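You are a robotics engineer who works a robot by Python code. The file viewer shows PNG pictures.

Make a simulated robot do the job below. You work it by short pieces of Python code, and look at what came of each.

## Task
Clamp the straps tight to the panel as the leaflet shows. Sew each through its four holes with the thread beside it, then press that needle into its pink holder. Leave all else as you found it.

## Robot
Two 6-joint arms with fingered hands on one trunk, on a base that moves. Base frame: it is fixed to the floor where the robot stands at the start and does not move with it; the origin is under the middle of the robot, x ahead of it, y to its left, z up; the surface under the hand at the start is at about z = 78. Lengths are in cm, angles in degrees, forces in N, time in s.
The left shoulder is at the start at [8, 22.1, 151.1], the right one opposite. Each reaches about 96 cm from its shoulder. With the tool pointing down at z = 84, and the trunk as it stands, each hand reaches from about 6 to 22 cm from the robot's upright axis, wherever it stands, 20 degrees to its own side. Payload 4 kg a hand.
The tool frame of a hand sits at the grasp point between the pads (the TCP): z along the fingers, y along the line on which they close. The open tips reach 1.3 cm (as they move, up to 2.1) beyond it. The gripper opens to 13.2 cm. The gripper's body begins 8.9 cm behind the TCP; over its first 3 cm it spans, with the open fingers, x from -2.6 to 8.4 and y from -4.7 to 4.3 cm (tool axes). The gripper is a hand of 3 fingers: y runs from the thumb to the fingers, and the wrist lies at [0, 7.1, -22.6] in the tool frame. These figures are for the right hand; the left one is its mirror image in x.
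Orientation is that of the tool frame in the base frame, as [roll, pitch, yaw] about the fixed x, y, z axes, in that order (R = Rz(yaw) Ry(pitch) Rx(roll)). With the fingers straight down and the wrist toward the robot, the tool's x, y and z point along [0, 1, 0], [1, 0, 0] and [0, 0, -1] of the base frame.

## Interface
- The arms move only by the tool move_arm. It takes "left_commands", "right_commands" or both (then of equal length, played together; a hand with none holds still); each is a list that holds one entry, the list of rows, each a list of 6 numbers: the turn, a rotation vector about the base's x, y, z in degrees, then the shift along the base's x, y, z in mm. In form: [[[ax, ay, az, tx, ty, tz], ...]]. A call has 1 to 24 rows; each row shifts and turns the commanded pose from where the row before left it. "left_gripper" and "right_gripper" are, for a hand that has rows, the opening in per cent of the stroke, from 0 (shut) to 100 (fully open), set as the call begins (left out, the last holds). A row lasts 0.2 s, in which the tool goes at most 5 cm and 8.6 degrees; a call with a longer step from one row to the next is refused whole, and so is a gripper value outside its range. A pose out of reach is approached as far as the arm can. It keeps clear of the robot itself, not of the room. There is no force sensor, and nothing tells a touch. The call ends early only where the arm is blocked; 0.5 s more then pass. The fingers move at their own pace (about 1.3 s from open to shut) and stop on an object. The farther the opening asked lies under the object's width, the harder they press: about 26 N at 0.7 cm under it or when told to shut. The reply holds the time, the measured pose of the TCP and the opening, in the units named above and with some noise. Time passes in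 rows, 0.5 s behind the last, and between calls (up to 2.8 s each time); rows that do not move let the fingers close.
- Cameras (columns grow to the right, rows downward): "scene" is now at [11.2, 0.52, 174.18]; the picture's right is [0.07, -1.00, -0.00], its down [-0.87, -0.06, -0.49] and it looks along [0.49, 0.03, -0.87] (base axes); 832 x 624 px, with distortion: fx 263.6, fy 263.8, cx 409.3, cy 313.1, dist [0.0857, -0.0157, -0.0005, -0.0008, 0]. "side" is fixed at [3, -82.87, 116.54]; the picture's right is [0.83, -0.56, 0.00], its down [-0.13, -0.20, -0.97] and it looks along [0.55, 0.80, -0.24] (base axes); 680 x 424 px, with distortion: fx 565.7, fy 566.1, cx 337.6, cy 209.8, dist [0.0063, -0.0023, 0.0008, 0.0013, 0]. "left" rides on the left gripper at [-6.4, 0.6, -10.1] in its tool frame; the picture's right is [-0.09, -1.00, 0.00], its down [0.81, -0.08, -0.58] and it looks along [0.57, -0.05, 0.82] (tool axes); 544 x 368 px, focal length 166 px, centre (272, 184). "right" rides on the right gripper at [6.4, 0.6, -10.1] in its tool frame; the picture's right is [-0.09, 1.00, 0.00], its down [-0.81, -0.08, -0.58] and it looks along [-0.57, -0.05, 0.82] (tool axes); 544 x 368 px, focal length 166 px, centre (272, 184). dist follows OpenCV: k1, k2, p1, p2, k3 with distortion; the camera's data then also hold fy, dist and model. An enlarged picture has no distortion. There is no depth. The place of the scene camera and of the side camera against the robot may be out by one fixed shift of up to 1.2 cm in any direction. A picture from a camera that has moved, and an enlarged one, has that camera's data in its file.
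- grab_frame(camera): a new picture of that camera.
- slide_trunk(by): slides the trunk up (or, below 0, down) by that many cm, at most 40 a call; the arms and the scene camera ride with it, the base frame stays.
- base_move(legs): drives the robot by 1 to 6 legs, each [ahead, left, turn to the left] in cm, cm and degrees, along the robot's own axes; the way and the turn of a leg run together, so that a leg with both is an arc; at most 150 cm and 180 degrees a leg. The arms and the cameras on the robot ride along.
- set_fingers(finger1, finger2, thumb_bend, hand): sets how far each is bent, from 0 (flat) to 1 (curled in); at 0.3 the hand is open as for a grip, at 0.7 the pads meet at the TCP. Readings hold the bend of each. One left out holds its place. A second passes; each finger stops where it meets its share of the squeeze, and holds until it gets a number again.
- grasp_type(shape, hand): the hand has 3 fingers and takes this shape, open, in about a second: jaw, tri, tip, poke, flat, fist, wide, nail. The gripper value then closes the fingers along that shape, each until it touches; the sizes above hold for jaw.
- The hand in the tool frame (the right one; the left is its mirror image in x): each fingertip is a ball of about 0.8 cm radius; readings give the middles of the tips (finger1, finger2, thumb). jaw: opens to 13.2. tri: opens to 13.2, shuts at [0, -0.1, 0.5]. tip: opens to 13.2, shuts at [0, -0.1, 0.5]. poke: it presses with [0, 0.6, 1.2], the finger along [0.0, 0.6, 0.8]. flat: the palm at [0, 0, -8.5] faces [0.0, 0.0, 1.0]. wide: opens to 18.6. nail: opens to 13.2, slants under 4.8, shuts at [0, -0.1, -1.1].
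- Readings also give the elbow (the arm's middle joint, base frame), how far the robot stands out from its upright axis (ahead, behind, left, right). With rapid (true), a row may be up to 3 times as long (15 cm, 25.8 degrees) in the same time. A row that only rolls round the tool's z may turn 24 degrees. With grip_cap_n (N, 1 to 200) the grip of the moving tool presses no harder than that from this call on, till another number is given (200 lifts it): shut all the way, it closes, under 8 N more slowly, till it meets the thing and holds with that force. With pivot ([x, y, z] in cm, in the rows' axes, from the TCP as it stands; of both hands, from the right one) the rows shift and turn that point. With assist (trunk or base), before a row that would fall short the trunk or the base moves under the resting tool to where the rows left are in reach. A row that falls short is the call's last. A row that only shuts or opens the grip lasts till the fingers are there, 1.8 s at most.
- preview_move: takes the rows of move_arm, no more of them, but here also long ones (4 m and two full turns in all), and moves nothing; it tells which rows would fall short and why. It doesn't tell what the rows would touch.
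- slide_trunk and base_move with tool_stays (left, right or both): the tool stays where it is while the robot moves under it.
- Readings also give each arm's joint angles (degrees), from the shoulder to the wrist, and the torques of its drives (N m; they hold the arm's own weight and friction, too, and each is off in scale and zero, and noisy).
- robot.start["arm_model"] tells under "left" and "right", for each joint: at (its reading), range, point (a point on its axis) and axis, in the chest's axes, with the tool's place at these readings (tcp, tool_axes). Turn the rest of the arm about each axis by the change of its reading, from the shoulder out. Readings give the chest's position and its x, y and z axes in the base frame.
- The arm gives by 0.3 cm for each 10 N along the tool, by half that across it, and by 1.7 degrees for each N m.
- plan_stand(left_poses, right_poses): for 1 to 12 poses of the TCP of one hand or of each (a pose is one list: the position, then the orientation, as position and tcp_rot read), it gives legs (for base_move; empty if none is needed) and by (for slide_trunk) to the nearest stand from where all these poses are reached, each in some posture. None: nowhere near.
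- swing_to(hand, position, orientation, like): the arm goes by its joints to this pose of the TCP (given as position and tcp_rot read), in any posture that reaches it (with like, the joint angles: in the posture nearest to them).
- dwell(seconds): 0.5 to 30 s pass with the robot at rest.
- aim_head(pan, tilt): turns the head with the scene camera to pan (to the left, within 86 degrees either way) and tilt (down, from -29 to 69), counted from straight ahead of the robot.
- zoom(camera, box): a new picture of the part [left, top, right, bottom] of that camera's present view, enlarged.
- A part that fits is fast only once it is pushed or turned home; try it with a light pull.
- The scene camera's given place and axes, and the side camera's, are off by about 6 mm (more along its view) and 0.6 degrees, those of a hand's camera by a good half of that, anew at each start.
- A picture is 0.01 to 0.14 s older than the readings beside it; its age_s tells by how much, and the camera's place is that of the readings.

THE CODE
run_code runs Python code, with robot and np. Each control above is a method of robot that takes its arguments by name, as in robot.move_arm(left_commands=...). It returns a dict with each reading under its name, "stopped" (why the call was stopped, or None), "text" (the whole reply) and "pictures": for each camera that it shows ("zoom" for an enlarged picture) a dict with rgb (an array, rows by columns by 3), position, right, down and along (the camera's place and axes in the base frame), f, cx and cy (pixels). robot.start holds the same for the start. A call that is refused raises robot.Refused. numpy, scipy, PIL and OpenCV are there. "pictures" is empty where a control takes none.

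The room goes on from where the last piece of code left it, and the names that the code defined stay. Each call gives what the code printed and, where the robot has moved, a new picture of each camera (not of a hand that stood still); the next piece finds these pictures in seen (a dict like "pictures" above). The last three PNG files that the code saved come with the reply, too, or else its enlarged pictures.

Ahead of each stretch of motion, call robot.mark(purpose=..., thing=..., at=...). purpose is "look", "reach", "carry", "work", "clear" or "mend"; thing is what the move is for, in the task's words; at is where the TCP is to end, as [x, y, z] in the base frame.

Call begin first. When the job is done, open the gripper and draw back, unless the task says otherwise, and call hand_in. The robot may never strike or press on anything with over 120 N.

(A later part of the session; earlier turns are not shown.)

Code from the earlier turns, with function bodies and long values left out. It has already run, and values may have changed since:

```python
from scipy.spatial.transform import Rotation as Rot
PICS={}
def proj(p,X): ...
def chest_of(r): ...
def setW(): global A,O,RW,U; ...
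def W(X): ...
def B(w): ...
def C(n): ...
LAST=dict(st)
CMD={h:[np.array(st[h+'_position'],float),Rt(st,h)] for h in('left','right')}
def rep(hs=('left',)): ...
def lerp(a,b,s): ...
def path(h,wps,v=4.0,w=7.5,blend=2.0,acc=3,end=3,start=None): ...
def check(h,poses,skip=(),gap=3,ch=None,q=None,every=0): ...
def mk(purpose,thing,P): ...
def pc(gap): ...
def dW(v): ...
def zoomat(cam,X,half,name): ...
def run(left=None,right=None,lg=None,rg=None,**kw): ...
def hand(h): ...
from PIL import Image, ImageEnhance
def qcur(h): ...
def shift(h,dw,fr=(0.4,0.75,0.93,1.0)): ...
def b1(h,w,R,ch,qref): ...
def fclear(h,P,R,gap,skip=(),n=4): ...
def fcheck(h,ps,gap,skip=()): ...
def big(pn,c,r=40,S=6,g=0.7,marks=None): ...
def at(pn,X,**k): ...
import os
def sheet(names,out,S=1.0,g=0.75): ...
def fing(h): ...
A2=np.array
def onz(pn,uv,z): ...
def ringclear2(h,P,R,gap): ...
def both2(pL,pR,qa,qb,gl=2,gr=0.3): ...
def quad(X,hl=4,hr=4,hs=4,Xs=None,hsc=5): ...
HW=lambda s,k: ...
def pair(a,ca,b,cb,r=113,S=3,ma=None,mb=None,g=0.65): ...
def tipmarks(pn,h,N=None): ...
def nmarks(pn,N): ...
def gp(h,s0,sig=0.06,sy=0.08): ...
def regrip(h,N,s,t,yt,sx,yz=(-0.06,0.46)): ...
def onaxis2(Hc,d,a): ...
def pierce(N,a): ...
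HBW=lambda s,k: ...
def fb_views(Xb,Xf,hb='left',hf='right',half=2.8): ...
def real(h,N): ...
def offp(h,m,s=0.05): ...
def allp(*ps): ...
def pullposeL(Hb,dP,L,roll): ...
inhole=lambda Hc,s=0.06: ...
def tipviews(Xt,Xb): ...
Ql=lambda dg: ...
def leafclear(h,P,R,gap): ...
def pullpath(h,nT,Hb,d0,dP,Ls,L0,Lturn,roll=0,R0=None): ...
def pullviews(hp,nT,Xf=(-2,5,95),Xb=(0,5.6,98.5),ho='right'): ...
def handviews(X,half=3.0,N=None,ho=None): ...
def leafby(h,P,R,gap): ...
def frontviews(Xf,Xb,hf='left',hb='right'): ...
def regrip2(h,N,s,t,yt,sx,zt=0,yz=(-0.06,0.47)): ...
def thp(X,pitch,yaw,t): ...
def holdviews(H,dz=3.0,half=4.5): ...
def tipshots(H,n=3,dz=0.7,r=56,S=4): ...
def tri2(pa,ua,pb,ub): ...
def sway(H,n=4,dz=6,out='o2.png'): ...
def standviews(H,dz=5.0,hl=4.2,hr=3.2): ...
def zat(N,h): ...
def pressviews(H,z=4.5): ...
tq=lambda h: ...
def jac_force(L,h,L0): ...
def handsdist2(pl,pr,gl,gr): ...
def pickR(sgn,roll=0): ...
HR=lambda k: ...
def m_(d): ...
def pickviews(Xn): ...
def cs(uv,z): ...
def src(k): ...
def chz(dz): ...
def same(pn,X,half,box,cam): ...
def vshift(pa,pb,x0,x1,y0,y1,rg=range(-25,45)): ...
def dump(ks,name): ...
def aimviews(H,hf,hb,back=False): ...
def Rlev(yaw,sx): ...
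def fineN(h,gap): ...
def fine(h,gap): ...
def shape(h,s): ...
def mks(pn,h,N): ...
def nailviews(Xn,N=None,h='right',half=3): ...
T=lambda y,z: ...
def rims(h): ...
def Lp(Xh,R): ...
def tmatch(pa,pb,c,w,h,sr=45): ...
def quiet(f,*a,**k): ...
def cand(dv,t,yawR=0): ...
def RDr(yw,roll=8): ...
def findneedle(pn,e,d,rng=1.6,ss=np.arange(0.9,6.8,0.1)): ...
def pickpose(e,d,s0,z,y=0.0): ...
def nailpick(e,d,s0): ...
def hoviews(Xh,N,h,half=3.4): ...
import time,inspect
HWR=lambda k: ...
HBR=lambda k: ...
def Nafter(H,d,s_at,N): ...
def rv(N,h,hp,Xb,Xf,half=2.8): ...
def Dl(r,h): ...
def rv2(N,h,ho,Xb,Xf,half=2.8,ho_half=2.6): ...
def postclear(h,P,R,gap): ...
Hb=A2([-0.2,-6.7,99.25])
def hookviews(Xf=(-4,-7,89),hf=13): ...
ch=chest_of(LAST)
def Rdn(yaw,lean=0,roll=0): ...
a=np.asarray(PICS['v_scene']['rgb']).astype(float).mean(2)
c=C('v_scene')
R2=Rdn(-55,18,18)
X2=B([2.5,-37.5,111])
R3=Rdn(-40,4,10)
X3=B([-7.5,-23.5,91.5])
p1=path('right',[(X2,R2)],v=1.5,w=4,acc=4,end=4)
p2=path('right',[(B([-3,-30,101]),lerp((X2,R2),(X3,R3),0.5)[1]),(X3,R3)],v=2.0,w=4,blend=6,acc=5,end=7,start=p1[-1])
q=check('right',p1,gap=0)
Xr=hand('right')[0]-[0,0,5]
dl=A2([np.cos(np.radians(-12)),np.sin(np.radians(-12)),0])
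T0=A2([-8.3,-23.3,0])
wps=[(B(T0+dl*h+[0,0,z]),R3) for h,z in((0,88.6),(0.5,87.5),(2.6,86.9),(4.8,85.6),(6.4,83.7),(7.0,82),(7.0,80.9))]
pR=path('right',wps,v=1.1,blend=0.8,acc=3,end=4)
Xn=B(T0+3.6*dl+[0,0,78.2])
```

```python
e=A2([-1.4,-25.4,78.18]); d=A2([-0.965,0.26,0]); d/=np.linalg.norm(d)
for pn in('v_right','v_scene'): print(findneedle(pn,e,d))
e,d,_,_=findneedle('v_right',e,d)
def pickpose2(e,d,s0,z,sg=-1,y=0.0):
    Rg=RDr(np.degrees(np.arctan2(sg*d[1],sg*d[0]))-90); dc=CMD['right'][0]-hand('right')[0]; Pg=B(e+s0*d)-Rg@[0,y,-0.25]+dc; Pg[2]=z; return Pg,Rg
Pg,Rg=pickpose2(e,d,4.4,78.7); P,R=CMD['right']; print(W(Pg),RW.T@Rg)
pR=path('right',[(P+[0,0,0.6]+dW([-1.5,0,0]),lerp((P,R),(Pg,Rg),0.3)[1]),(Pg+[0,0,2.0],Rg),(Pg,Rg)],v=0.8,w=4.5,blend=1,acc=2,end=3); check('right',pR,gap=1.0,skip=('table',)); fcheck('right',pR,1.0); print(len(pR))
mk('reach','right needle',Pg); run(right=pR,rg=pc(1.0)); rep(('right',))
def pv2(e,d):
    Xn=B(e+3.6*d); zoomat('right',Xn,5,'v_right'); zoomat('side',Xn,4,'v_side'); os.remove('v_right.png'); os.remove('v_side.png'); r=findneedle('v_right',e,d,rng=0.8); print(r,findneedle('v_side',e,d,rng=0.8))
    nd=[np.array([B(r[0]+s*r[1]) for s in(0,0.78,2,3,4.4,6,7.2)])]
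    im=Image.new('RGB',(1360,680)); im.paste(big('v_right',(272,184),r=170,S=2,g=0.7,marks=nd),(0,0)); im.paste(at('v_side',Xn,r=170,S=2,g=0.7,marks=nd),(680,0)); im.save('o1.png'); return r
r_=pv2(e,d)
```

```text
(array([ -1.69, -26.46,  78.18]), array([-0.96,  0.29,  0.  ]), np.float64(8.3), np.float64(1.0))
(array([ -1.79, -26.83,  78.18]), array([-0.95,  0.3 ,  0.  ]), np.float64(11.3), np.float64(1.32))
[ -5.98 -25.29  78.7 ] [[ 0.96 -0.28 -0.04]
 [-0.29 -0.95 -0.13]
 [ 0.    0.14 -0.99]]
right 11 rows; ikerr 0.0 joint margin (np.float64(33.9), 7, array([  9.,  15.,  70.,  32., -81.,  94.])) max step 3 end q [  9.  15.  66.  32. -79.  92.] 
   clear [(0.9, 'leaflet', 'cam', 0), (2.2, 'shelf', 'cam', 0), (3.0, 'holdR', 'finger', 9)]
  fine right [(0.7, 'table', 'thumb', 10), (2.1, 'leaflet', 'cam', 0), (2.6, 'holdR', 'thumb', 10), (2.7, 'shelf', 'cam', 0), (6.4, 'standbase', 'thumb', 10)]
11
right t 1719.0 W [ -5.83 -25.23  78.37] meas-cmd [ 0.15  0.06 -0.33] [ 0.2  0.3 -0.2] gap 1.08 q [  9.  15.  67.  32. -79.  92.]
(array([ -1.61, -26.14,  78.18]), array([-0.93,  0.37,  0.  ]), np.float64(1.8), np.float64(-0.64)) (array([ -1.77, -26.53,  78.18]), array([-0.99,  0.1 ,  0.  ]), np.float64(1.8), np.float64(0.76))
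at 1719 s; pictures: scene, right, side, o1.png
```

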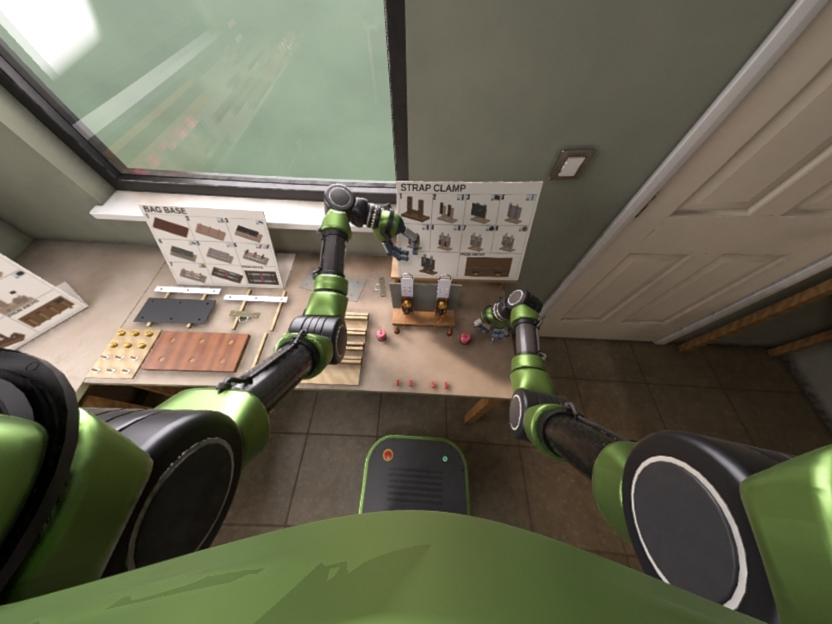

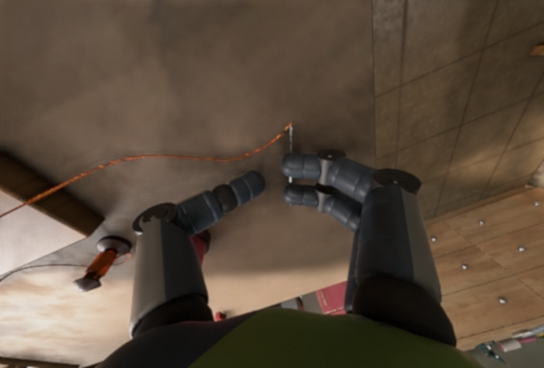

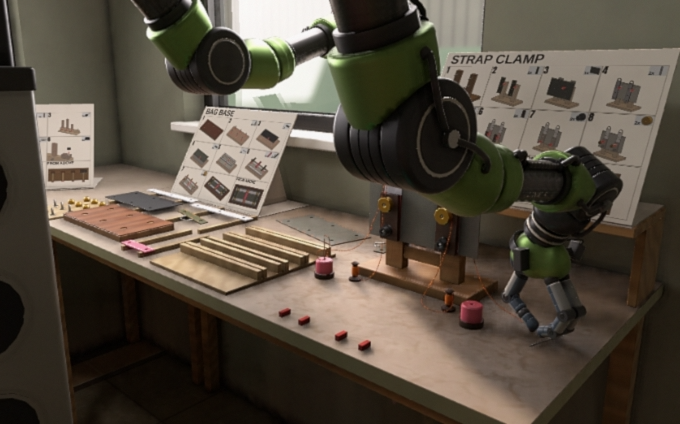

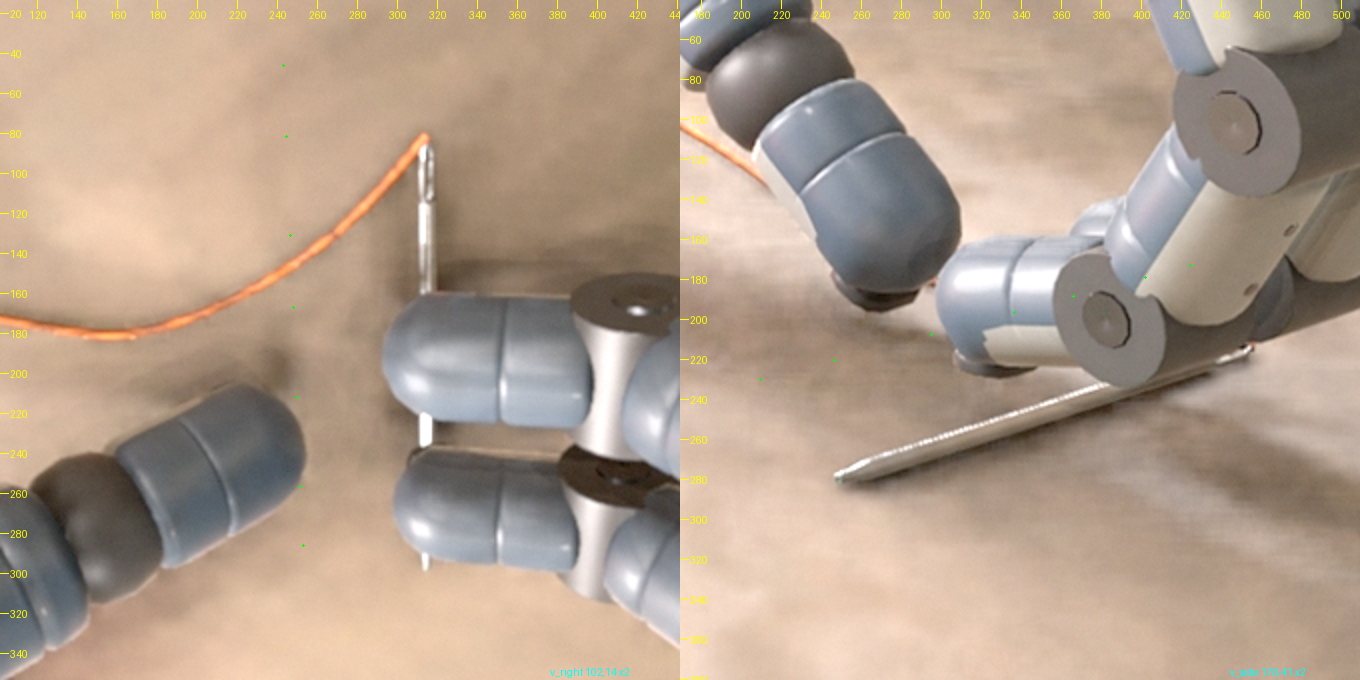

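```python
e=onz('v_right',(315,84),78.18); tp_=onz('v_right',(315,298),78.18); print(e,tp_,np.linalg.norm(tp_-e),onz('v_side',(455,214),78.18),onz('v_side',(247.5,279.5),78.18))
d=(tp_-e)/np.linalg.norm(tp_-e); e=(e+tp_)/2-3.6*d
zoomat('side',B(e+3.6*d),4,'w_side'); os.remove('w_side.png'); r0=findneedle('v_side',e,d,rng=0.7,ss=np.arange(3.5,7,0.1)); r1=findneedle('w_side',e,d,rng=0.7,ss=np.arange(3.5,7,0.1)); print(r0,r1)
def nailpick2(e,d,s0,sg=-1):
    Pg,Rg=pickpose2(e,d,s0,77.8,sg); P,R=CMD['right']
    run(right=path('right',[(Pg+[0,0,1.15],Rg),(Pg,Rg)],v=0.6,w=4,blend=0.25,acc=2,end=3),rg=pc(1.0)); rep(('right',)); Xn=B(e+s0*d); zoomat('right',Xn,4.4,'a_right')
    run(right=shift('right',[0,0,-0.15],(0.5,1,1,1)),rg=0,grip_cap_n=6); rep(('right',)); fing('right'); zoomat('side',Xn,3,'a_side')
    P,R=CMD['right']; run(right=[(P+dW(-d*k)+[0,0,z],R) for k,z in((0.1,0.08),(0.25,0.17),(0.45,0.3),(0.6,0.6),(0.7,1.0),(0.7,1.5))],rg=0,grip_cap_n=6); fing('right'); zoomat('side',Xn,3,'b_side'); zoomat('right',Xn+[0,0,1.3],4.4,'b_right')
    nm=['a_right','a_side','b_right','b_side']; [os.remove(n+'.png') for n in nm]; sheet(nm,'o1.png')
if abs((r0[0]+5*r0[1]-r1[0]-5*r1[1])[1])<0.1:
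    mk('reach','right needle',pickpose2(e,d,4.35,77.8)[0]); nailpick2(e,d,4.35)
```

```text
[ -3.08 -27.4   78.18] [ -9.81 -25.14  78.18] 7.098188260229216 [ -3.36 -27.59  78.18] [-10.11 -25.26  78.18]
(array([ -3.07, -27.53,  78.18]), array([-0.95,  0.31,  0.  ]), np.float64(5.3), np.float64(0.14)) (array([ -3.19, -27.9 ,  78.18]), array([-0.95,  0.32,  0.  ]), np.float64(10.2), np.float64(0.5))
at 1722 s; pictures: 4025_zoom.png
```

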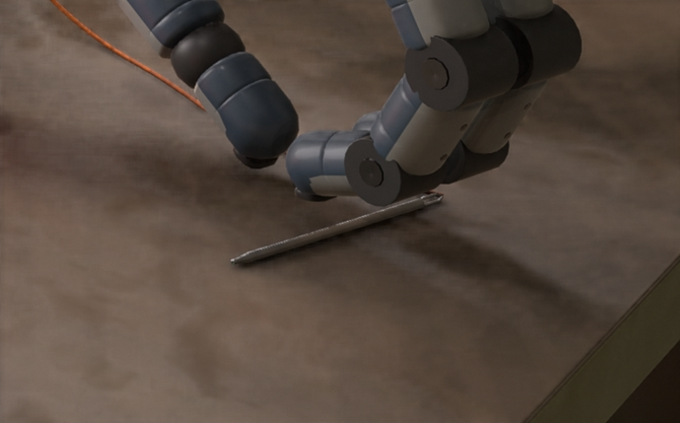

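```python
n_=A2([-d[1],d[0],0]); e1_=r1[0]
zoomat('side',B(e1_+3.6*d),4,'w_side'); os.remove('w_side.png'); r2=findneedle('w_side',e1_,r1[1],rng=1.2,ss=np.arange(3.0,7,0.1)); v=r2[3]/3.1; print(r2,v)
assert r2[2]>2.5
d=r2[1]; e=r2[0]+n_*(-0.14+0.8*v*1.3); print(e,d)
mk('reach','right needle',pickpose2(e,d,4.35,77.8)[0]); nailpick2(e,d,4.35)
```

```text
(array([ -3.26, -28.09,  78.18]), array([-0.94,  0.33,  0.  ]), np.float64(2.6), np.float64(0.16)) 0.05161290322580645
[ -3.23 -28.01  78.18] [-0.94  0.33  0.  ]
right t 1727.3 W [ -7.3  -26.43  77.76] meas-cmd [ 0.12  0.25 -0.04] [0.4 0.2 0.5] gap 1.09 q [ 11.  13.  69.  33. -78.  92.]
right t 1729.1 W [ -7.44 -26.49  77.62] meas-cmd [-0.02  0.19 -0.03] [0.3 0.2 0.5] gap 0.0 q [ 11.  13.  68.  33. -78.  92.]
right t 1729.1 [[1.19, 0.5, -1.08], [-1.18, 0.61, -1.05], [-0.02, -0.5, -1.4]] D 1.05
right t 1730.8 [[1.23, 0.55, -1.15], [-1.18, 0.61, -1.05], [0.05, -0.48, -1.26]] D 1.06
at 1731 s; pictures: scene, right, side, o1.png
```

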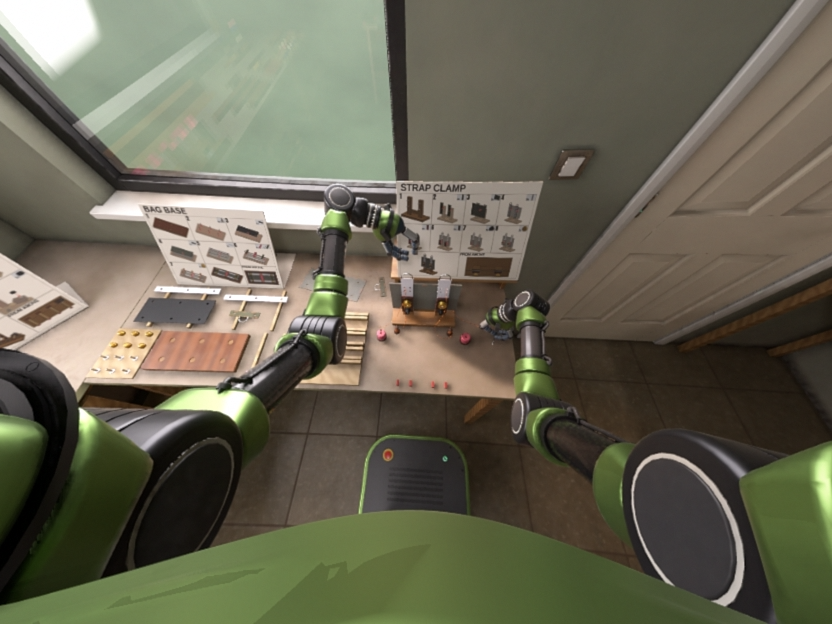

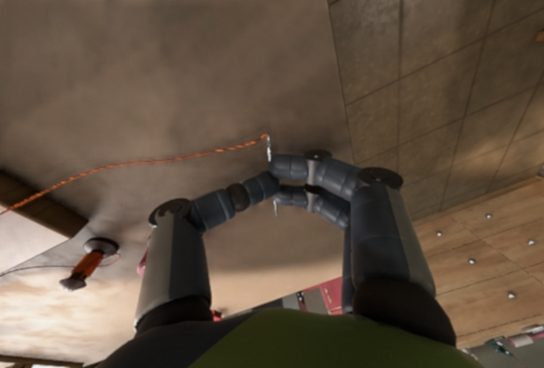

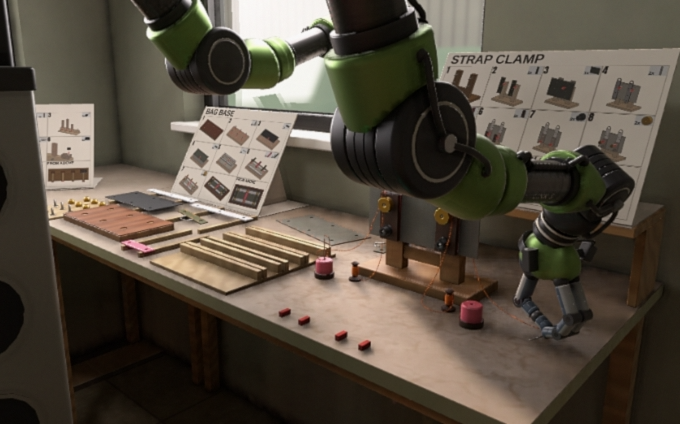

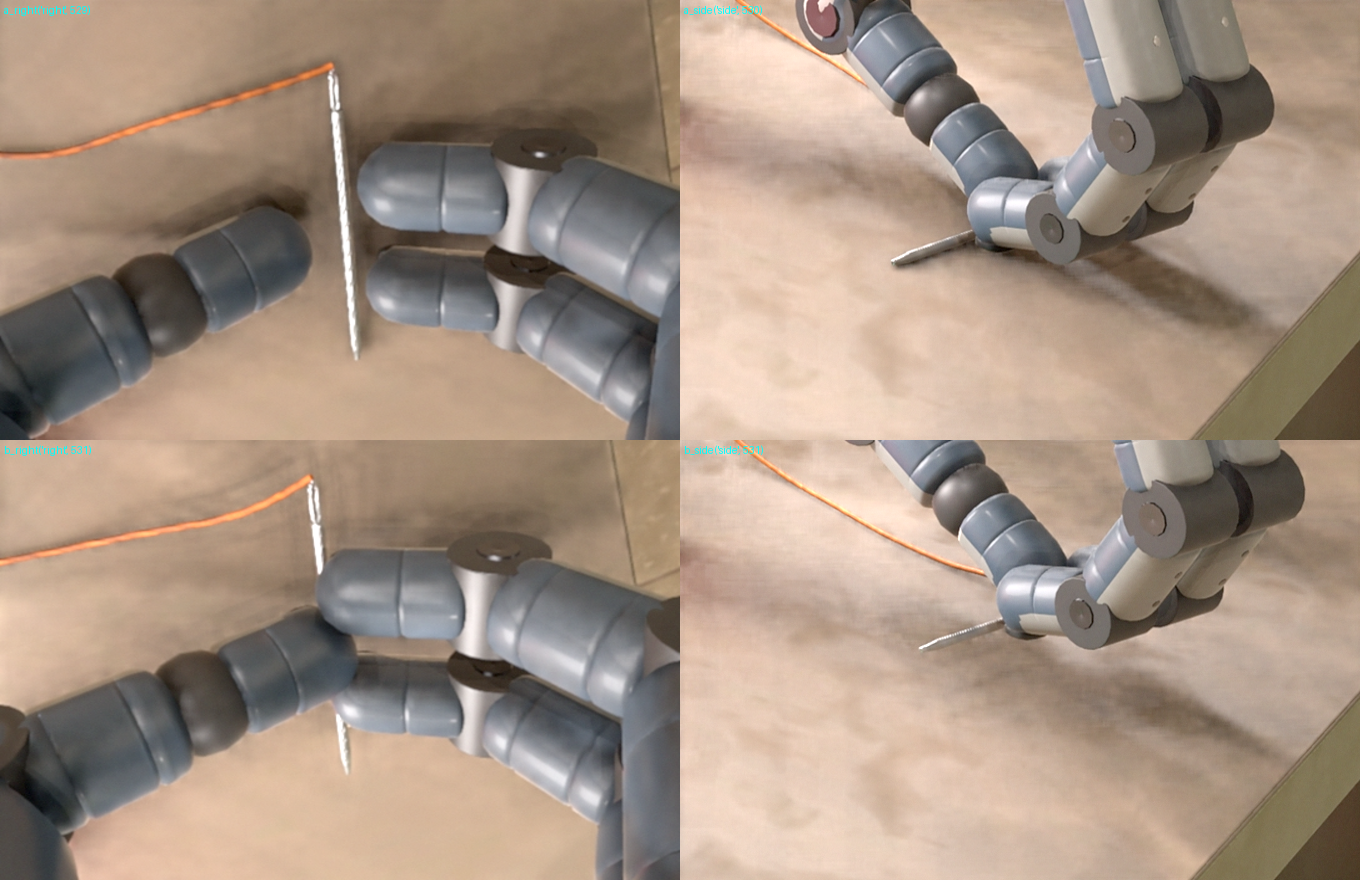

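View /workdir/runs/start0/p4a.txt

```text
     1	#550
     2	tipH=A2([0.2,8.5,109.0])
     3	for yw,tl in((10,2),(14,2),(18,2)):
     4	    d4h=-ndir(yw,tl,1); PLh,RLh=aimpose(nL,NL,tipH,d4h,RW@Rn(-d4h,58,1)); PRh,RRh=recv('right',tipH-(NL-1.27)*d4h,d4h,-32,0,-8,1)
     5	    print(yw,best('left',W(PLh),RLh,ch)[0],best('right',W(PRh),RRh,ch)[0],leafclear('right',PRh,RRh,1.6),ringclear2('left',PLh,RLh,1.6))
     6	d4h=-ndir(12,2,1); PLh,RLh=aimpose(nL,NL,tipH,d4h,RW@Rn(-d4h,58,1)); PRh,RRh=recv('right',tipH-(NL-1.27)*d4h,d4h,-32,0,-8,1)
     7	dn=flow('left',tuple(CMD['left']),(PLh,RLh),dW([-1.5,-2,-0.5]),dW([0,2.0,0.3]),[B([3,22,112])],qref1=[2,26,83,18,-101,-87],blend=8)
     8	pL=retime(dn,3,8); check('left',pL,gap=0,skip=('leaflet',))
     9	PRp=PRh-RRh[:,2]*2.5; pR=path('right',[(PRp,RRh)],v=1.2,w=3); pR=[tuple(CMD['right'])]*(len(pL)-len(pR)-4)+pR; check('right',pR,gap=1.6); both2(pL,pR,qcur('left'),qcur('right'),0,1.6)
    10	X,r_,t_=fine('right',1.6); print(min(float((np.linalg.norm((PRp+X@RRh.T)[:,None]-np.array([p+r@(nL['eT']+s*nL['dT']) for s in(0,1,2,3,4)])[None],axis=2)-r_[:,None]).min()) for p,r in pL[-10:]))
    11	#551
    12	tipH=A2([0.4,9,108.5]); d4h=-ndir(3,14,1); PLh,RLh=aimpose(nL,NL,tipH,d4h,RW@Rn(-d4h,58,1)); PRh,RRh=recv('right',tipH-(NL-1.27)*d4h,d4h,-32,0,-8,1)
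    13	dn=flow('left',tuple(CMD['left']),(PLh,RLh),dW([-1.5,-2,-0.5]),dW([0,2.0,0.3]),[B([3,22,112])],qref1=[2,26,83,18,-101,-87],blend=8)
    14	pL=retime(dn,3,8); check('left',pL,gap=0,skip=('leaflet',))
    15	PRp=PRh-RRh[:,2]*2.5; pR=path('right',[(PRp,RRh)],v=1.2,w=3); pR=[tuple(CMD['right'])]*(len(pL)-len(pR)-4)+pR; check('right',pR,gap=1.6); both2(pL,pR,qcur('left'),qcur('right'),0,1.6)
    16	mk('carry','left needle',PLh); run(left=pL,right=pR); fing('left'); rep(('left','right'))
    17	e,d=npts('left',nL); quad(e+2*d,3.6,3.6,14,B([3,8,98]),hsc=8)
    18	#552
    19	im=Image.new('RGB',(1360,680)); im.paste(big('v_left',(385,180),r=113,S=3),(0,0)); im.paste(big('v_right',(230,195),r=113,S=3),(680,0)); im.save('o2.png')
    20	P,R=hand('left')
    21	N=nfit3(obs,['left','right'],e+R@[-1,-3,0],R@A2([-0.77,0.64,0]),allp(offp('left',[0,-0.04,0],0.07),offp('right',[-0.05,0.12,0.07],0.07)))
    22	print(N['T']['left']['eT'],N['T']['left']['eT']+NL*N['T']['left']['dT'])
    23	#553
    24	nL=dict(N['T']['left']); P0,R0=CMD['left']; Xp=P0+R0@[0.64,0,0.28]
    25	for phi in(0,-20,20,-35,35,-50,50):
    26	    R=R0@Rot.from_euler('z',phi,degrees=True).as_matrix(); P=Xp-R@[0.64,0,0.28]; d_=RW.T@R@nL['dT']; e_=W(P+R@nL['eT'])
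    27	    if d_[0]>-0.6: continue
    28	    print('phi',phi,'d',d_.round(2),'eye',e_.round(1),b1('left',W(P),R,ch,qcur('left')),ringclear2('left',P,R,0)[0])
    29	    for t in(-60,-45,-30,-15,0):
    30	        Pr,Rr=recv('right',e_+1.4*d_,d_,t,0,-6,1); print('    t',t,'zz %.2f'%(Rr[:,2]@R[:,2]),handsdist((P,R),(Pr,Rr),-0.7,1.5),b1('right',W(Pr),Rr,ch,qcur('right')),leafclear('right',Pr,Rr,1.5)[0])
    31	#554
    32	R1=R0@Rot.from_euler('z',45,degrees=True).as_matrix(); P1=Xp-R1@[0.64,0,0.28]; d_=RW.T@R1@nL['dT']; e_=W(P1+R1@nL['eT'])
    33	pL=[(Xp-r@[0.64,0,0.28],r) for _,r in path('left',[(P1,R1)],w=5,acc=3,end=3)]
    34	Pr,Rr=recv('right',e_+1.35*d_,d_,-33,0,-6,1); Pp_=Pr-Rr[:,2]*2.3
    35	pR=path('right',[(Pp_,Rr)],v=1.0,w=4); check('right',pR,gap=1.5); both2(pL,pR,qcur('left'),qcur('right'),-0.7,1.5)
    36	X,r_,t_=fine('right',1.5); print([round(float((np.linalg.norm((pR[min(i,len(pR)-1)][0]+X@pR[min(i,len(pR)-1)][1].T)[:,None]-np.array([p+r@(nL['eT']+s*nL['dT']) for s in(0,1,2,3,4)])[None],axis=2)-r_[:,None]).min()),1) for i,(p,r) in enumerate(pL)])
    37	mk('mend','left needle',Pr); run(left=pL,right=pR); fing('left')
    38	e,d=npts('left',nL)
    39	def handviews(X,half=3.0,N=None,ho=None):
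    40	    zoomat('left',X,half,'v_left'); zoomat('right',X,half,'v_right')
    41	    ma=mb=None
    42	    if N is not None: ma=nmarks('v_left',N)+(tipmarks('v_left',ho,N) if ho=='right' else []); mb=nmarks('v_right',N)+(tipmarks('v_right',ho,N) if ho=='left' else [])
    43	    pair('v_left',(272,184),'v_right',(272,184),ma=ma,mb=mb)
    44	#555
    45	fc,fb,th=rims('right')
    46	N=nfit3(obs,['left','right'],e,d,allp(offp('left',[0,-0.04,0],0.1),offp('right',[-0.05,0.12,0.07],0.1))); print(N['T']['left']['eT'],N['T']['left']['eT']+NL*N['T']['left']['dT'])
    47	Pg,Rg=regrip('right',N,1.33,-33,-6,1); pR=path('right',[(Pg,Rg)],v=0.8,acc=2,end=3); print(needleclear('right',pR,1.5,N),handsdist(real('left',N),(Pg-(CMD['right'][0]-real('right',N)[0]),Rg),-0.7,1.5))
    48	#556
    49	run(right=pR); fing('left'); rep(('right',))
    50	#557
    51	def mks(pn,h,N):
    52	    T=tipsW(h); return [ballrim(pn,T[i]+N['off'][h],0.8 if i<2 else 0.89) for i in range(3)]+[np.array([N['e']+s*N['d'] for s in(0,0.78,1.33,2,3,4,5)])]
    53	im=Image.new('RGB',(1360,680)); im.paste(at('v_side',N['e']+1.5*N['d'],r=68,S=5,marks=mks('v_side','right',N)),(0,0)); im.paste(at('v_scene',N['e']+1.5*N['d'],r=68,S=5,marks=mks('v_scene','right',N)),(680,0)); im.save('o2.png')
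    54	#558
    55	fc,fb,th=rims('right')
    56	N=nfit3(obs,['left','right'],N['e'],N['d'],sig_hand=0.2)
    57	#559
    58	run(right=[tuple(CMD['right'])],rg=0,grip_cap_n=5); fing('right'); fing('left'); nR=dict(N['T']['right'])
    59	#560
    60	P,R=CMD['left']; PLf,RLf=recv('left',Hc4+2.9*d4,d4,60,0,4,1)
    61	mk('clear','left needle',PLf)
    62	run(left=[(P,R)]*3+ease('left',(P-R[:,2]*2.8,R),(0.3,0.7,1.0)),lg=pc(2.4)); fing('right')
    63	e,d=npts('right',nR); quad(e+4.5*d,3.6,3.6,4,hsc=6)
    64	#561
    65	import time, inspect, linecache
    66	print(time.strftime('%H:%M',time.gmtime()))
    67	for f in [nfit3, gp, heldprior, offp, inhole, allp, npts, pierce, real, onaxis2, steer, aimpose, grippose, regrip, recv, through, pullpath, ndir]:
    68	    try: print(inspect.getsource(f))
    69	    except Exception as e: print(f, e)
    70	#562
    71	for f in [hand, upd, rep, fing, run, pc, path, flow, retime, ease, shift, mk, RS, Rn, RDy, check, fcheck, fclear, standoff, nearest, rims, quad, zoomat, pair, handviews, fb_views, tipviews, pullviews]:
    72	    try: print(inspect.getsource(f))
    73	    except Exception as e: print(f, e)
    74	#563
    75	ks=sorted([int(k[4:]) for k in linecache.cache if k.startswith('code') and k[4:].isdigit()])
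    76	print(ks[-5:], len(ks))
    77	for k in ks[-14:-2]:
    78	    print('#####',k); print(''.join(linecache.cache['code%d'%k][2]))
    79	#564
    80	for f in [hand, upd, rep, fing, run, pc, path, flow, both, both2, los, best, b1, qs_for, ringclear2, leafclear, needleclear, handsdist, big, nmarks, tipmarks, ridge, holeobs, HW, HBW, trunk]:
    81	    try: print(inspect.getsource(f))
    82	    except Exception as e: print(f, e)
    83	#565
    84	e,d=npts('right',nR)
    85	N=nfit3(obs,['left','right'],e,d,gp('right',1.22,0.04,0.06))
    86	quad(e+4.5*d,3.6,3.6,4,hsc=6)
    87	print([k for k in ks if 'through(' in ''.join(linecache.cache['code%d'%k][2])])
    88	#566
    89	for k in list(range(508,526))+list(range(534,542)):
    90	    print('#####',k); print(''.join(linecache.cache['code%d'%k][2]))
    91	#567
    92	for k in list(range(426,440))+list(range(512,519)):
    93	    s=''.join(linecache.cache['code%d'%k][2]); print('#####',k); print(s[:1100])
    94	#568
    95	nR=dict(N['T']['right']); ch=chest_of(LAST); print(Hc4,d4,HB[('L','lo')],AIM)
    96	ytR=np.degrees(np.arctan2(nR['dT'][1],-nR['dT'][0])); print('yt',ytR, nR)
    97	for yaw,tilt in((2,3),(4,5),(4,7),(6,5),(0,5),(-3,5)):
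    98	    d=-ndir(yaw,tilt,1); out=[]
    99	    for t in(-22,-30,-38):
   100	        R=align((RW@Rn(-d,t,1))@nR['dT'],dW(d))@RW@Rn(-d,t,1)
   101	        # standoff with the real needle attitude
   102	        for L in np.arange(3.2,1.9,-0.02):
   103	            P=B(Hc4-L*d)-R@(nR['eT']+1.2*nR['dT'])
   104	            if nearest('right',P,R,-0.1,1)[0]<0: break
   105	        out.append((t,round(L,2),nearest('right',P,R,-0.1,1)[1],ringclear2('right',P,R,0)[1][0],ringclear2('right',P,R,0)[0][0]))
   106	    print(yaw,tilt,out,'L',[(yt,standoff('left',Hc4,d,60,1,-1,1,yt=yt)[0]) for yt in(2,4,6)])
   107	#569
   108	dE=-ndir(2.5,3,1); d4=-ndir(5.5,5.5,1)
   109	dcR=CMD['right'][0]-real('right',N)[0]; dRR=CMD['right'][1]@hand('right')[1].T; print(RW.T@dcR)
   110	P1,R1=aimpose(nR,NL,onaxis2(Hc4,dE,0.5),dE,RW@Rn(-dE,-30,1)); print(W(P1),leafclear('right',P1,R1,0),b1('right',W(P1),R1,ch,qcur('right')))
   111	P0,R0=CMD['right']; 
   112	mid=aimpose(nR,NL,[1.0,7.0,101.5],-ndir(5,8,1),RW@Rn(ndir(5,8,1),-30,1))
   113	pR=path('right',[(mid[0]+dcR,dRR@mid[1]),(P1+dcR,dRR@R1)],v=1.6,w=4,blend=3,acc=3,end=4)
   114	check('right',pR,gap=0); print([leafclear('right',p,r,0)[0] for p,r in pR]); print([ringclear2('right',p,r,0) for p,r in pR][::2]); print([W(p+r@(nR['eT']+NL*nR['dT'])).round(1).tolist() for p,r in pR])
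   115	PLf,RLf=recv('left',Hc4+2.3*d4,d4,60,0,5,1); PLp=PLf+dW(d4)*1.2-RLf[:,2]*2.0
   116	dL=flow('left',tuple(CMD['left']),(PLp,RLf),dW([-1.5,1.0,0]),dW([-0.5,1.5,0.8]),[B([-4.5,13.5,106])],qref1=[0,14,90,19,-94,-87],blend=4)
   117	pL=retime(dL,2.6,7); check('left',pL,gap=2.4); fcheck('left',pL,2.4); print(len(pL),len(pR)); both2(pL,[tuple(CMD['right'])]*2+pR,qcur('left'),qcur('right'),2.4,0)
   118	#570
   119	print(set(fine('right',0)[2]))
   120	X,r_,t_=fine('right',0); print([(x.round(1).tolist(),rr) for x,rr,tt in zip(X,r_,t_) if tt=='cam'])
   121	def leafby(h,P,R,gap):
   122	    X,r,t=fine(h,gap); Pw=W(P+X@R.T); n=(LEAF[0]+(Pw[:,2]-93.4)*np.tan(LEAF[1])-Pw[:,0])*np.cos(LEAF[1]); out={}
   123	    for tt,v in zip(t,n-r): out[tt]=min(out.get(tt,99),round(float(v),1))
   124	    return out
   125	print(leafby('right',P1,R1,0))
   126	rows=[]
   127	for L in LOG:
   128	    if 'cmd' in L and W(L['cmd']['right'][0])[0]>4 and W(L['cmd']['right'][0])[2]<101: rows.append((L['t'],W(L['cmd']['right'][0]).round(1).tolist(),leafby('right',*L['cmd']['right'],0)))
   129	for r in rows[:12]: print(r)
   130	#571
   131	dE=-ndir(2,5,1)
   132	P1,R1=aimpose(nR,NL,onaxis2(Hc4,dE,0.4),dE,RW@Rn(-dE,-24,1)); print(W(P1),leafby('right',P1,R1,0))
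   133	mid=aimpose(nR,NL,[0.9,7.0,101.5],-ndir(5,10,1),RW@Rn(ndir(5,10,1),-27,1))
   134	pR=path('right',[(mid[0]+dcR,dRR@mid[1]),(P1+dcR,dRR@R1)],v=1.5,w=4,blend=3,acc=3,end=4)
   135	check('right',pR,gap=0); print([leafclear('right',p-dcR,r,0)[0] for p,r in pR]); print(min(min(ringclear2('right',p,r,0)) for p,r in pR))
   136	pR=[tuple(CMD['right'])]*2+pR
   137	both2(pL,pR,qcur('left'),qcur('right'),2.4,0)
   138	mk('work','left needle',P1)
   139	run(left=pL,right=pR); rep(('left','right')); fing('right')
```

View /workdir/runs/start0/p4b.txt

```text
     1	#572
     2	e,d=npts('right',nR)
     3	 ('v_left',HW('L','lo'),(316.5,195.5),0.8),('v_left',HW('L','uo'),(213.5,239),1),('v_left',HW('L','li'),(262,131),1)]
     4	N=nfit3(obs,['right','left'],e,d,heldprior('right',nR)); print(pierce(N,-0.2),pierce(N,-1.0),'want',onaxis2(Hc4,dE,-0.2),onaxis2(Hc4,dE,-1.0))
     5	#573
     6	dE=-ndir(2,4,1)
     7	g0=steer('right',N,NL,onaxis2(Hc4,dE,0.05),dE); g=steer('right',N,NL,onaxis2(Hc4,dE,-0.3),dE)
     8	run(right=ease('right',g0,(0.5,1.0))+[lerp(g0,g,0.7),g]); rep(('right',))
     9	#574
    10	e,d=npts('right',nR); fing('right')
    11	N=nfit3(obs,['right'],e,d,heldprior('right',nR,sx=0.2)); print(pierce(N,-0.2),pierce(N,-1.0),'want',onaxis2(Hc4,dE,-0.2),onaxis2(Hc4,dE,-1.0))
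    12	k0=PICS['k_right']['rgb'].copy(); PICS['k0']=dict(PICS['k_right']); zoomat('right',e+3*d,4,'k_right')
    13	im=Image.new('RGB',(1360,680)); im.paste(big('k0',(272,120),r=85,S=4),(0,0)); im.paste(big('k_right',(272,120),r=85,S=4),(680,0)); im.save('o2.png')
    14	#575
    15	g0=steer('right',N,NL,onaxis2(Hc4,dE,-0.36)+[0,-0.02,0],dE); g=steer('right',N,NL,onaxis2(Hc4,dE,-1.6)+[0,-0.01,0],dE)
    16	run(right=[g0]+[lerp(g0,g,f) for f in(0.1,0.3,0.55,0.8,0.95,1.0)]); rep(('right',)); fing('right')
    17	e,d=npts('right',nR); zoomat('right',e+3*d,4,'k_right')
    18	im=Image.new('RGB',(1360,680)); im.paste(at('v_side',B([-2,6.7,97.5]),r=68,S=5),(0,0)); im.paste(big('k_right',(272,120),r=85,S=4),(680,0)); im.save('o1.png')
    19	#576
    20	 ('v_left','tip',(315,184),1.5),('v_left','on',(311.5,208),1.2),('v_left',HW('L','lo'),(299.7,206),0.8),('v_left',HW('L','uo'),(196.3,249.5),1),('v_left',HW('L','li'),(245.5,141),1),
    21	 ('v_side','tip',(343,216.3),0.7),('v_side',HW('L','lo'),(357,208),0.5),('v_side',HW('L','uo'),(359,149.5),0.6)]
    22	N=nfit3(obs,['right','left'],e,d,heldprior('right',nR,sx=0.1)); print(pierce(N,-0.2),pierce(N,-1.0),'want',onaxis2(Hc4,dE,-0.2),onaxis2(Hc4,dE,-1.0))
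    23	nR=dict(N['T']['right'])
    24	s0=(Hc4[0]-W(N['e'])[0])/(N['d']@A); dp=s0-1.2-2.55; print(s0,dp)
    25	fr=[0.04,0.12,0.24,0.38,0.52,0.66,0.8,0.92,1.0]
    26	pR=through('right',N,Hc4,d4,dp,fr)
    27	dcR=CMD['right'][0]-real('right',N)[0]; dcL=CMD['left'][0]-real('left',N)[0]
    28	for i,f in enumerate(fr):
    29	    Q=Rot.from_rotvec(dW(-d4)*np.radians(5*f)).as_matrix(); Xa=B(Hc4)+dcR; pR[i]=(Xa+Q@(pR[i][0]-Xa),Q@pR[i][1])
    30	print((RW.T@pR[-1][1])[:,2],nearest('right',pR[-1][0]-dcR,pR[-1][1],-0.1,1),ringclear2('right',pR[-1][0]-dcR,pR[-1][1],0))
    31	#577
    32	for pr in(0.1,):
    33	    N=nfit3(obs+[('k_right','sh',(265,100.5),1.5),('k_right','on',(270.5,170),1.5)],['right','left'],e,d,heldprior('right',{'eT':A2([1.2,-0.05,0.41]),'dT':nR['dT']},sx=0.06)); print(pierce(N,-0.2),pierce(N,-1.0))
    34	nR=dict(N['T']['right'])
    35	#578
    36	N=nfit3(obs+[('k_right','sh',(265,100.5),1.5),('k_right','on',(270.5,170),1.5)],['right','left'],e,d,heldprior('right',{'eT':A2([1.2,-0.05,0.41]),'dT':A2([-0.999,-0.022,0.043])},sx=0.06)); nR=dict(N['T']['right'])
    37	d4=-ndir(5.5,6,1)
    38	s0=(Hc4[0]-W(N['e'])[0])/(N['d']@A); dp=s0-1.2-2.6; print(s0,dp)
    39	pR=through('right',N,Hc4,d4,dp,fr)
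    40	dcR=CMD['right'][0]-real('right',N)[0]; dcL=CMD['left'][0]-real('left',N)[0]
    41	for i,f in enumerate(fr):
    42	    Q=Rot.from_rotvec(dW(-d4)*np.radians(5*f)).as_matrix(); Xa=B(Hc4)+dcR; pR[i]=(Xa+Q@(pR[i][0]-Xa),Q@pR[i][1])
    43	print(nearest('right',pR[-1][0]-dcR,pR[-1][1],-0.1,1),ringclear2('right',pR[-1][0]-dcR,pR[-1][1],0))
    44	Pn,Rn_=recv('left',Hc4+2.75*d4,d4,60,0,5,1); Pn=Pn+dcL
    45	pL=path('left',[(Pn+dW(d4)*0.6,Rn_),(Pn,Rn_)],v=0.5,blend=0.5,acc=2,end=3); print(len(pL),nearest('left',Pn-dcL,Rn_,2.4,-1))
    46	Nn={'e':B(Hc4-3.8*d4),'d':dW(d4),'off':N['off']}; print(needleclear('left',pL,2.4,Nn))
    47	mk('work','left needle',pR[-1][0]); run(left=pL,right=pR); rep(('left','right')); fing('right')
    48	for n in('v_left','v_right','v_side','v_scene'): os.remove(n+'.png')
    49	im=Image.new('RGB',(1360,680)); im.paste(at('v_side',B([-2.5,6.7,97.5]),r=85,S=4),(0,0)); im.paste(at('v_scene',B([-2.5,6.7,97.5]),r=56,S=6),(680,0)); im.save('o1.png')
    50	#579
    51	e,d=npts('right',nR); fc,fb,th=rims('left')
    52	 ('v_side','tip',(312,236.3),0.7),('v_side','on',(345,218.3),0.6),('v_side',HW('L','lo'),(366.7,205.3),0.6),('v_side',HW('L','li'),(415,213.7),0.5),('v_side',HW('L','ui'),(417.2,152.5),0.5),
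    53	 ('v_right','sh',(252,101.5),2),('v_right','on',(263.5,228),1.2),('v_right',HBW('L','lo'),(265.5,230.5),1.2)]
    54	N=nfit3(obs,['right','left'],e,d,heldprior('right',nR,sx=0.06,sd=0.025)); print(pierce(N,-0.2),pierce(N,-1.0))
    55	print(nearest('right',*real('right',N),-0.1,1),nearest('left',*real('left',N),0,-1))
    56	#580
    57	nR=dict(N['T']['right']); d4=-ndir(5.5,7.7,1); dcR=CMD['right'][0]-real('right',N)[0]; dcL=CMD['left'][0]-real('left',N)[0]
    58	Hq=Hc4+[0,-0.02,-0.02]
    59	pR=through('right',N,Hq,d4,0.37,[0.3,0.6,0.85,1.0])
    60	s0=(Hc4[0]-W(N['e'])[0])/(N['d']@A); tipN=Hq+d4*(NL-s0+0.37); Nn={'e':B(tipN-NL*d4),'d':dW(d4),'off':N['off']}
    61	print('R',nearest('right',pR[-1][0]-dcR,pR[-1][1],-0.1,1),ringclear2('right',pR[-1][0]-dcR,pR[-1][1],0))
    62	for yt in(4,5,6):
    63	    Pg,Rg=regrip('left',Nn,NL-1.42,60,yt,1,yz=(-0.06,0.48)); print(yt,[nearest('left',Pg-dcL,Rg,g,-1) for g in(0,1.6)],fclear('left',Pg-dcL,Rg,1.6),W(Pg))
    64	#581
    65	Pg,Rg=regrip('left',Nn,NL-1.38,60,5,1,yz=(-0.06,0.48))
    66	mk('reach','left needle',Pg)
    67	run(left=ease('left',(Pg,Rg)),right=pR,lg=pc(1.6)); rep(('left','right')); fing('right')
    68	def frontviews(Xf,Xb,hf='left',hb='right'):
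    69	    zoomat(hf,B(Xf),2.6,'v_'+hf); zoomat(hb,B(Xb),2.8,'v_'+hb); zoomat('side',B(Xf),2,'v_side'); zoomat('scene',B(Xf),2,'v_scene')
    70	    for n in('v_left','v_right','v_side','v_scene'): os.remove(n+'.png')
    71	    pair('v_left',(272,184),'v_right',(272,184))
    72	    im=Image.new('RGB',(1360,680)); im.paste(at('v_side',B(Xf),r=68,S=5),(0,0)); im.paste(at('v_scene',B(Xf),r=56,S=6),(680,0)); im.save('o1.png')
    73	frontviews([-2.7,6.6,97.3],[1,6.6,97.8])
    74	#582
    75	e,d=npts('right',nR); fc,fb,th=rims('left')
    76	 ('v_side','tip',(311.3,229),0.7),('v_side','on',(335,215.7),0.6),('v_side',HW('L','lo'),(369.2,198.3),0.8),
    77	 ('v_scene','tip',(414.7,341.5),1.0),('v_scene','on',(414.7,336),0.5),('v_scene',HW('L','ui'),(447,271.3),0.6),('v_scene',HW('L','li'),(447,290.5),0.6),
    78	 ('v_right','sh',(237,118),2),('v_right','on',(250,230),1.5)]
    79	N=nfit3(obs,['right','left'],e,d,heldprior('right',nR,sx=0.08,sd=0.025)); print(pierce(N,-0.2),pierce(N,-1.0))
    80	print(nearest('right',*real('right',N),-0.1,1),nearest('left',*real('left',N),0,-1))
    81	#583
    82	P,R=CMD['left']; h0=hand('left')[0]
    83	run(left=[(P+R@[-0.02,-0.04,-0.075],R)]); mv=R.T@(hand('left')[0]-h0); print(mv.round(2))
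    84	if 0.445<0.42-mv[2]<0.53:
    85	    run(left=[tuple(CMD['left'])],lg=0,grip_cap_n=5); fing('left'); fing('right'); rep(('left','right'))
    86	    frontviews([-2.7,6.6,97.3],[1,6.6,97.8])
    87	#584
    88	run(left=[(P+R@[-0.02,-0.10,-0.065],R)]); mv=R.T@(hand('left')[0]-h0); print(mv.round(2))
    89	if 0.445<0.42-mv[2]<0.53:
    90	    run(left=[tuple(CMD['left'])],lg=0,grip_cap_n=5); fing('left'); fing('right'); rep(('left','right'))
    91	    frontviews([-2.7,6.6,97.3],[1,6.6,97.8])
    92	#585
    93	Pr,Rr=real('left',N); N['e']=N['e']+0.04*N['d']
    94	nL={'eT':Rr.T@(N['e']-Pr),'dT':Rr.T@N['d']}; print(nL, nL['eT']+5.9*nL['dT'])
    95	ch=chest_of(LAST)
    96	# hand-over candidates
    97	for eye,dd_ in(((-12,6,98),ndir(-3,0)),((-12,8,99),ndir(10,5)),((-13,9,100),ndir(15,10))):
    98	    eye=A2(eye,float); Pl,Rl=aimpose(nL,0,eye,dd_,RW@Rn(-dd_,60,1)); print(eye,'L',b1('left',W(Pl),Rl,ch,qcur('left')))
    99	    for t in(-25,-35,-45):
   100	        Pq,Rq=recv('right',eye+1.25*dd_,dd_,t,0,0,1); print('   ',t,b1('right',W(Pq),Rq,ch,qcur('right')),handsdist((Pl,Rl),(Pq,Rq),0,1.6),fclear('right',Pq,Rq,1.6,n=2))
   101	# pull end
   102	for yw,tl in((-6,-10),(10,0),(25,0),(35,0),(35,-12),(45,-10)):
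   103	    dd_=ndir(yw,tl); print(yw,tl,(Hc4+32*dd_).round(1),[(t,b1('right',W(recv('right',Hc4+33.3*dd_,dd_,t,0,0,1)[0]),recv('right',Hc4+33.3*dd_,dd_,t,0,0,1)[1],ch,qcur('right'))) for t in(-35,-60,-85)])
   104	# holder
   105	for yw in(0,20,40,60,80,100):
   106	    z=A2([np.cos(np.radians(yw)),np.sin(np.radians(yw)),0]); x=A2([0,0,1.]); R_=RW@A2([x,np.cross(z,x),z]).T
   107	    print('holder',yw,best('right',A2([-9.25,15.5,85.5])-0.46*z,R_,ch),fclear('right',B(A2([-9.25,15.5,85.3])-0.46*z),R_,0,n=3))
   108	#586
   109	dX=-ndir(3,5,1); fr=np.r_[0.02,0.06,0.12,np.linspace(0.19,0.93,11),1.0]
   110	pull1=through('left',N,Hc4+[0,-0.02,0],dX,4.6,fr)
   111	dcL=CMD['left'][0]-real('left',N)[0]
   112	eyeH=A2([-10.5,5.9,98.0]); dH=ndir(-5,-2)
   113	Pl,Rl=aimpose(nL,0,eyeH,dH,RW@Rn(-dH,66,1)); Pl=Pl+dcL
   114	rest=path('left',[(Pl,Rl)],v=1.2,w=4,acc=2,end=3,start=pull1[-1])
   115	pL=[tuple(CMD['left'])]*4+pull1+rest
   116	check('left',pL,gap=0); fcheck('left',pL[8:],0); print([W(p+r@nL['eT']-dcL).round(1).tolist() for p,r in pL[3::2]])
   117	P,R=CMD['right']; Pq,Rq=recv('right',eyeH+1.25*dH,dH,-28,0,0,1); Pq=Pq+dcR; Pp_=Pq-Rq[:,2]*2.4
   118	Rm=lerp((P,R),(Pq,Rq),0.5)[1]
   119	wp=[(P-R[:,2]*2.2+dW([0.5,0,0]),R),(B([3.0,1.5,108.5]),R),(B([-1.5,0.8,111.0]),Rm),(B([-8,2,108.5]),Rq),(Pp_,Rq)]
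   120	pR=[(P,R)]*2+path('right',wp,v=1.7,w=5,blend=3,acc=3,end=3); print(len(pL),len(pR))
   121	check('right',pR,gap=2.4); fcheck('right',pR[4:],2.4); print([min(ringclear2('right',p-dcR,r,2.4))[0] for p,r in pR]); both2(pL,pR,qcur('left'),qcur('right'),0,2.4)
   122	#587
   123	pR=[(P,R)]*2+path('right',wp,v=1.22,w=5,blend=3,acc=2,end=3); print(len(pL),len(pR))
   124	both2(pL,pR,qcur('left'),qcur('right'),0,2.4)
   125	mk('work','left thread',pL[-1][0]); run(left=pL,right=pR,rg=pc(2.0)); fing('left'); rep(('left','right'))
   126	e,d=npts('left',nL); quad(e+2*d,3.6,3.6,13,B([-5,5,92]),hsc=8)
   127	#588
   128	
   129	#589
   130	fc,fb,th=rims('right')
   131	N=nfit3(obs,['left','right'],e,d,allp(offp('left',[0.03,-0.04,-0.04],0.1),offp('right',[0.03,0.03,0.03],0.1)))
   132	def regrip2(h,N,s,t,yt,sx,zt=0,yz=(-0.06,0.47)):
   133	    dc=CMD[h][0]-(hand(h)[0]+N['off'][h]); dR=CMD[h][1]@hand(h)[1].T; dw=RW.T@N['d']; dd=dw*np.sign(dw[0])
   134	    R=RW@Rn(dd,t,sx)@Rot.from_euler('yz',[zt,yt],degrees=True).as_matrix(); print('needle in tool',(R.T@N['d']).round(3)); return N['e']+s*N['d']-R@[0,*yz]+dc,dR@R
   135	Pg,Rg=regrip2('right',N,1.35,-28,0,1,zt=-3); pR=path('right',[(Pg,Rg)],v=0.8,acc=2,end=3); print(needleclear('right',pR,1.6,N))
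   136	#590
   137	N=nfit3(obs[:6],['left','right'],e,d,allp(offp('left',[0.03,-0.04,-0.04],0.07),offp('right',[0.03,0.03,0.03],0.07)))
   138	T=tipsW('right'); print([proj(C('v_left'),t).round() for t in T], LAST['right_fingertips'])
   139	#591
   140	N=nfit3(obs,['left','right'],e,d,allp(offp('left',[0.03,-0.04,-0.04],0.1),offp('right',[0.03,0.03,0.03],0.1)))
   141	Pg,Rg=regrip2('right',N,1.35,-28,0,1,zt=-3); pR=path('right',[(Pg,Rg)],v=0.8,acc=2,end=3); print(needleclear('right',pR,1.6,N))
   142	mk('reach','left needle',Pg); run(right=pR,rg=pc(1.6)); fing('left'); rep(('right',))
   143	#592
   144	fc,fb,th=rims('right')
   145	N=nfit3(obs,['left','right'],N['e'],N['d'],sig_hand=0.2)
   146	#593
   147	run(right=[tuple(CMD['right'])],rg=0,grip_cap_n=5); fing('right'); fing('left'); nR=dict(N['T']['right'])
   148	#594
   149	for n in('v_left','v_right','v_side','v_scene'): os.remove(n+'.png')
   150	#595
   151	Xn=B([-5.5,5.3,82])
   152	for n in('v_left','v_right','v_side','v_scene','h_right','h_side'): os.remove(n+'.png')
   153	im=Image.new('RGB',(1360,680)); im.paste(big('v_side',(340,212),r=170,S=2),(0,0)); im.paste(big('v_right',(272,184),r=113,S=3),(680,0)); im.save('o1.png')
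   154	im=Image.new('RGB',(1360,680)); im.paste(big('v_left',(272,184),r=113,S=3),(0,0)); im.paste(at('v_scene',Xn,r=113,S=3),(680,0)); im.save('o2.png')
   155	im=Image.new('RGB',(1360,680)); im.paste(at('h_right',B([-9.25,15.5,81.4]),r=42,S=8),(0,0)); im.paste(at('h_side',B([-9.25,15.5,81.4]),r=56,S=6),(680,0)); im.save('o3.png')
   156	#596
   157	N=nfit3(obs,['left','right'],B([-4.5,5.5,84.7]),dW([-0.4,-0.1,-0.9]))
   158	print(inspect.getsource(poly3)); print(inspect.getsource(threadpose))
   159	print([k for k in ks if 'grip_cap_n=12' in ''.join(linecache.cache['code%d'%k][2])])
```

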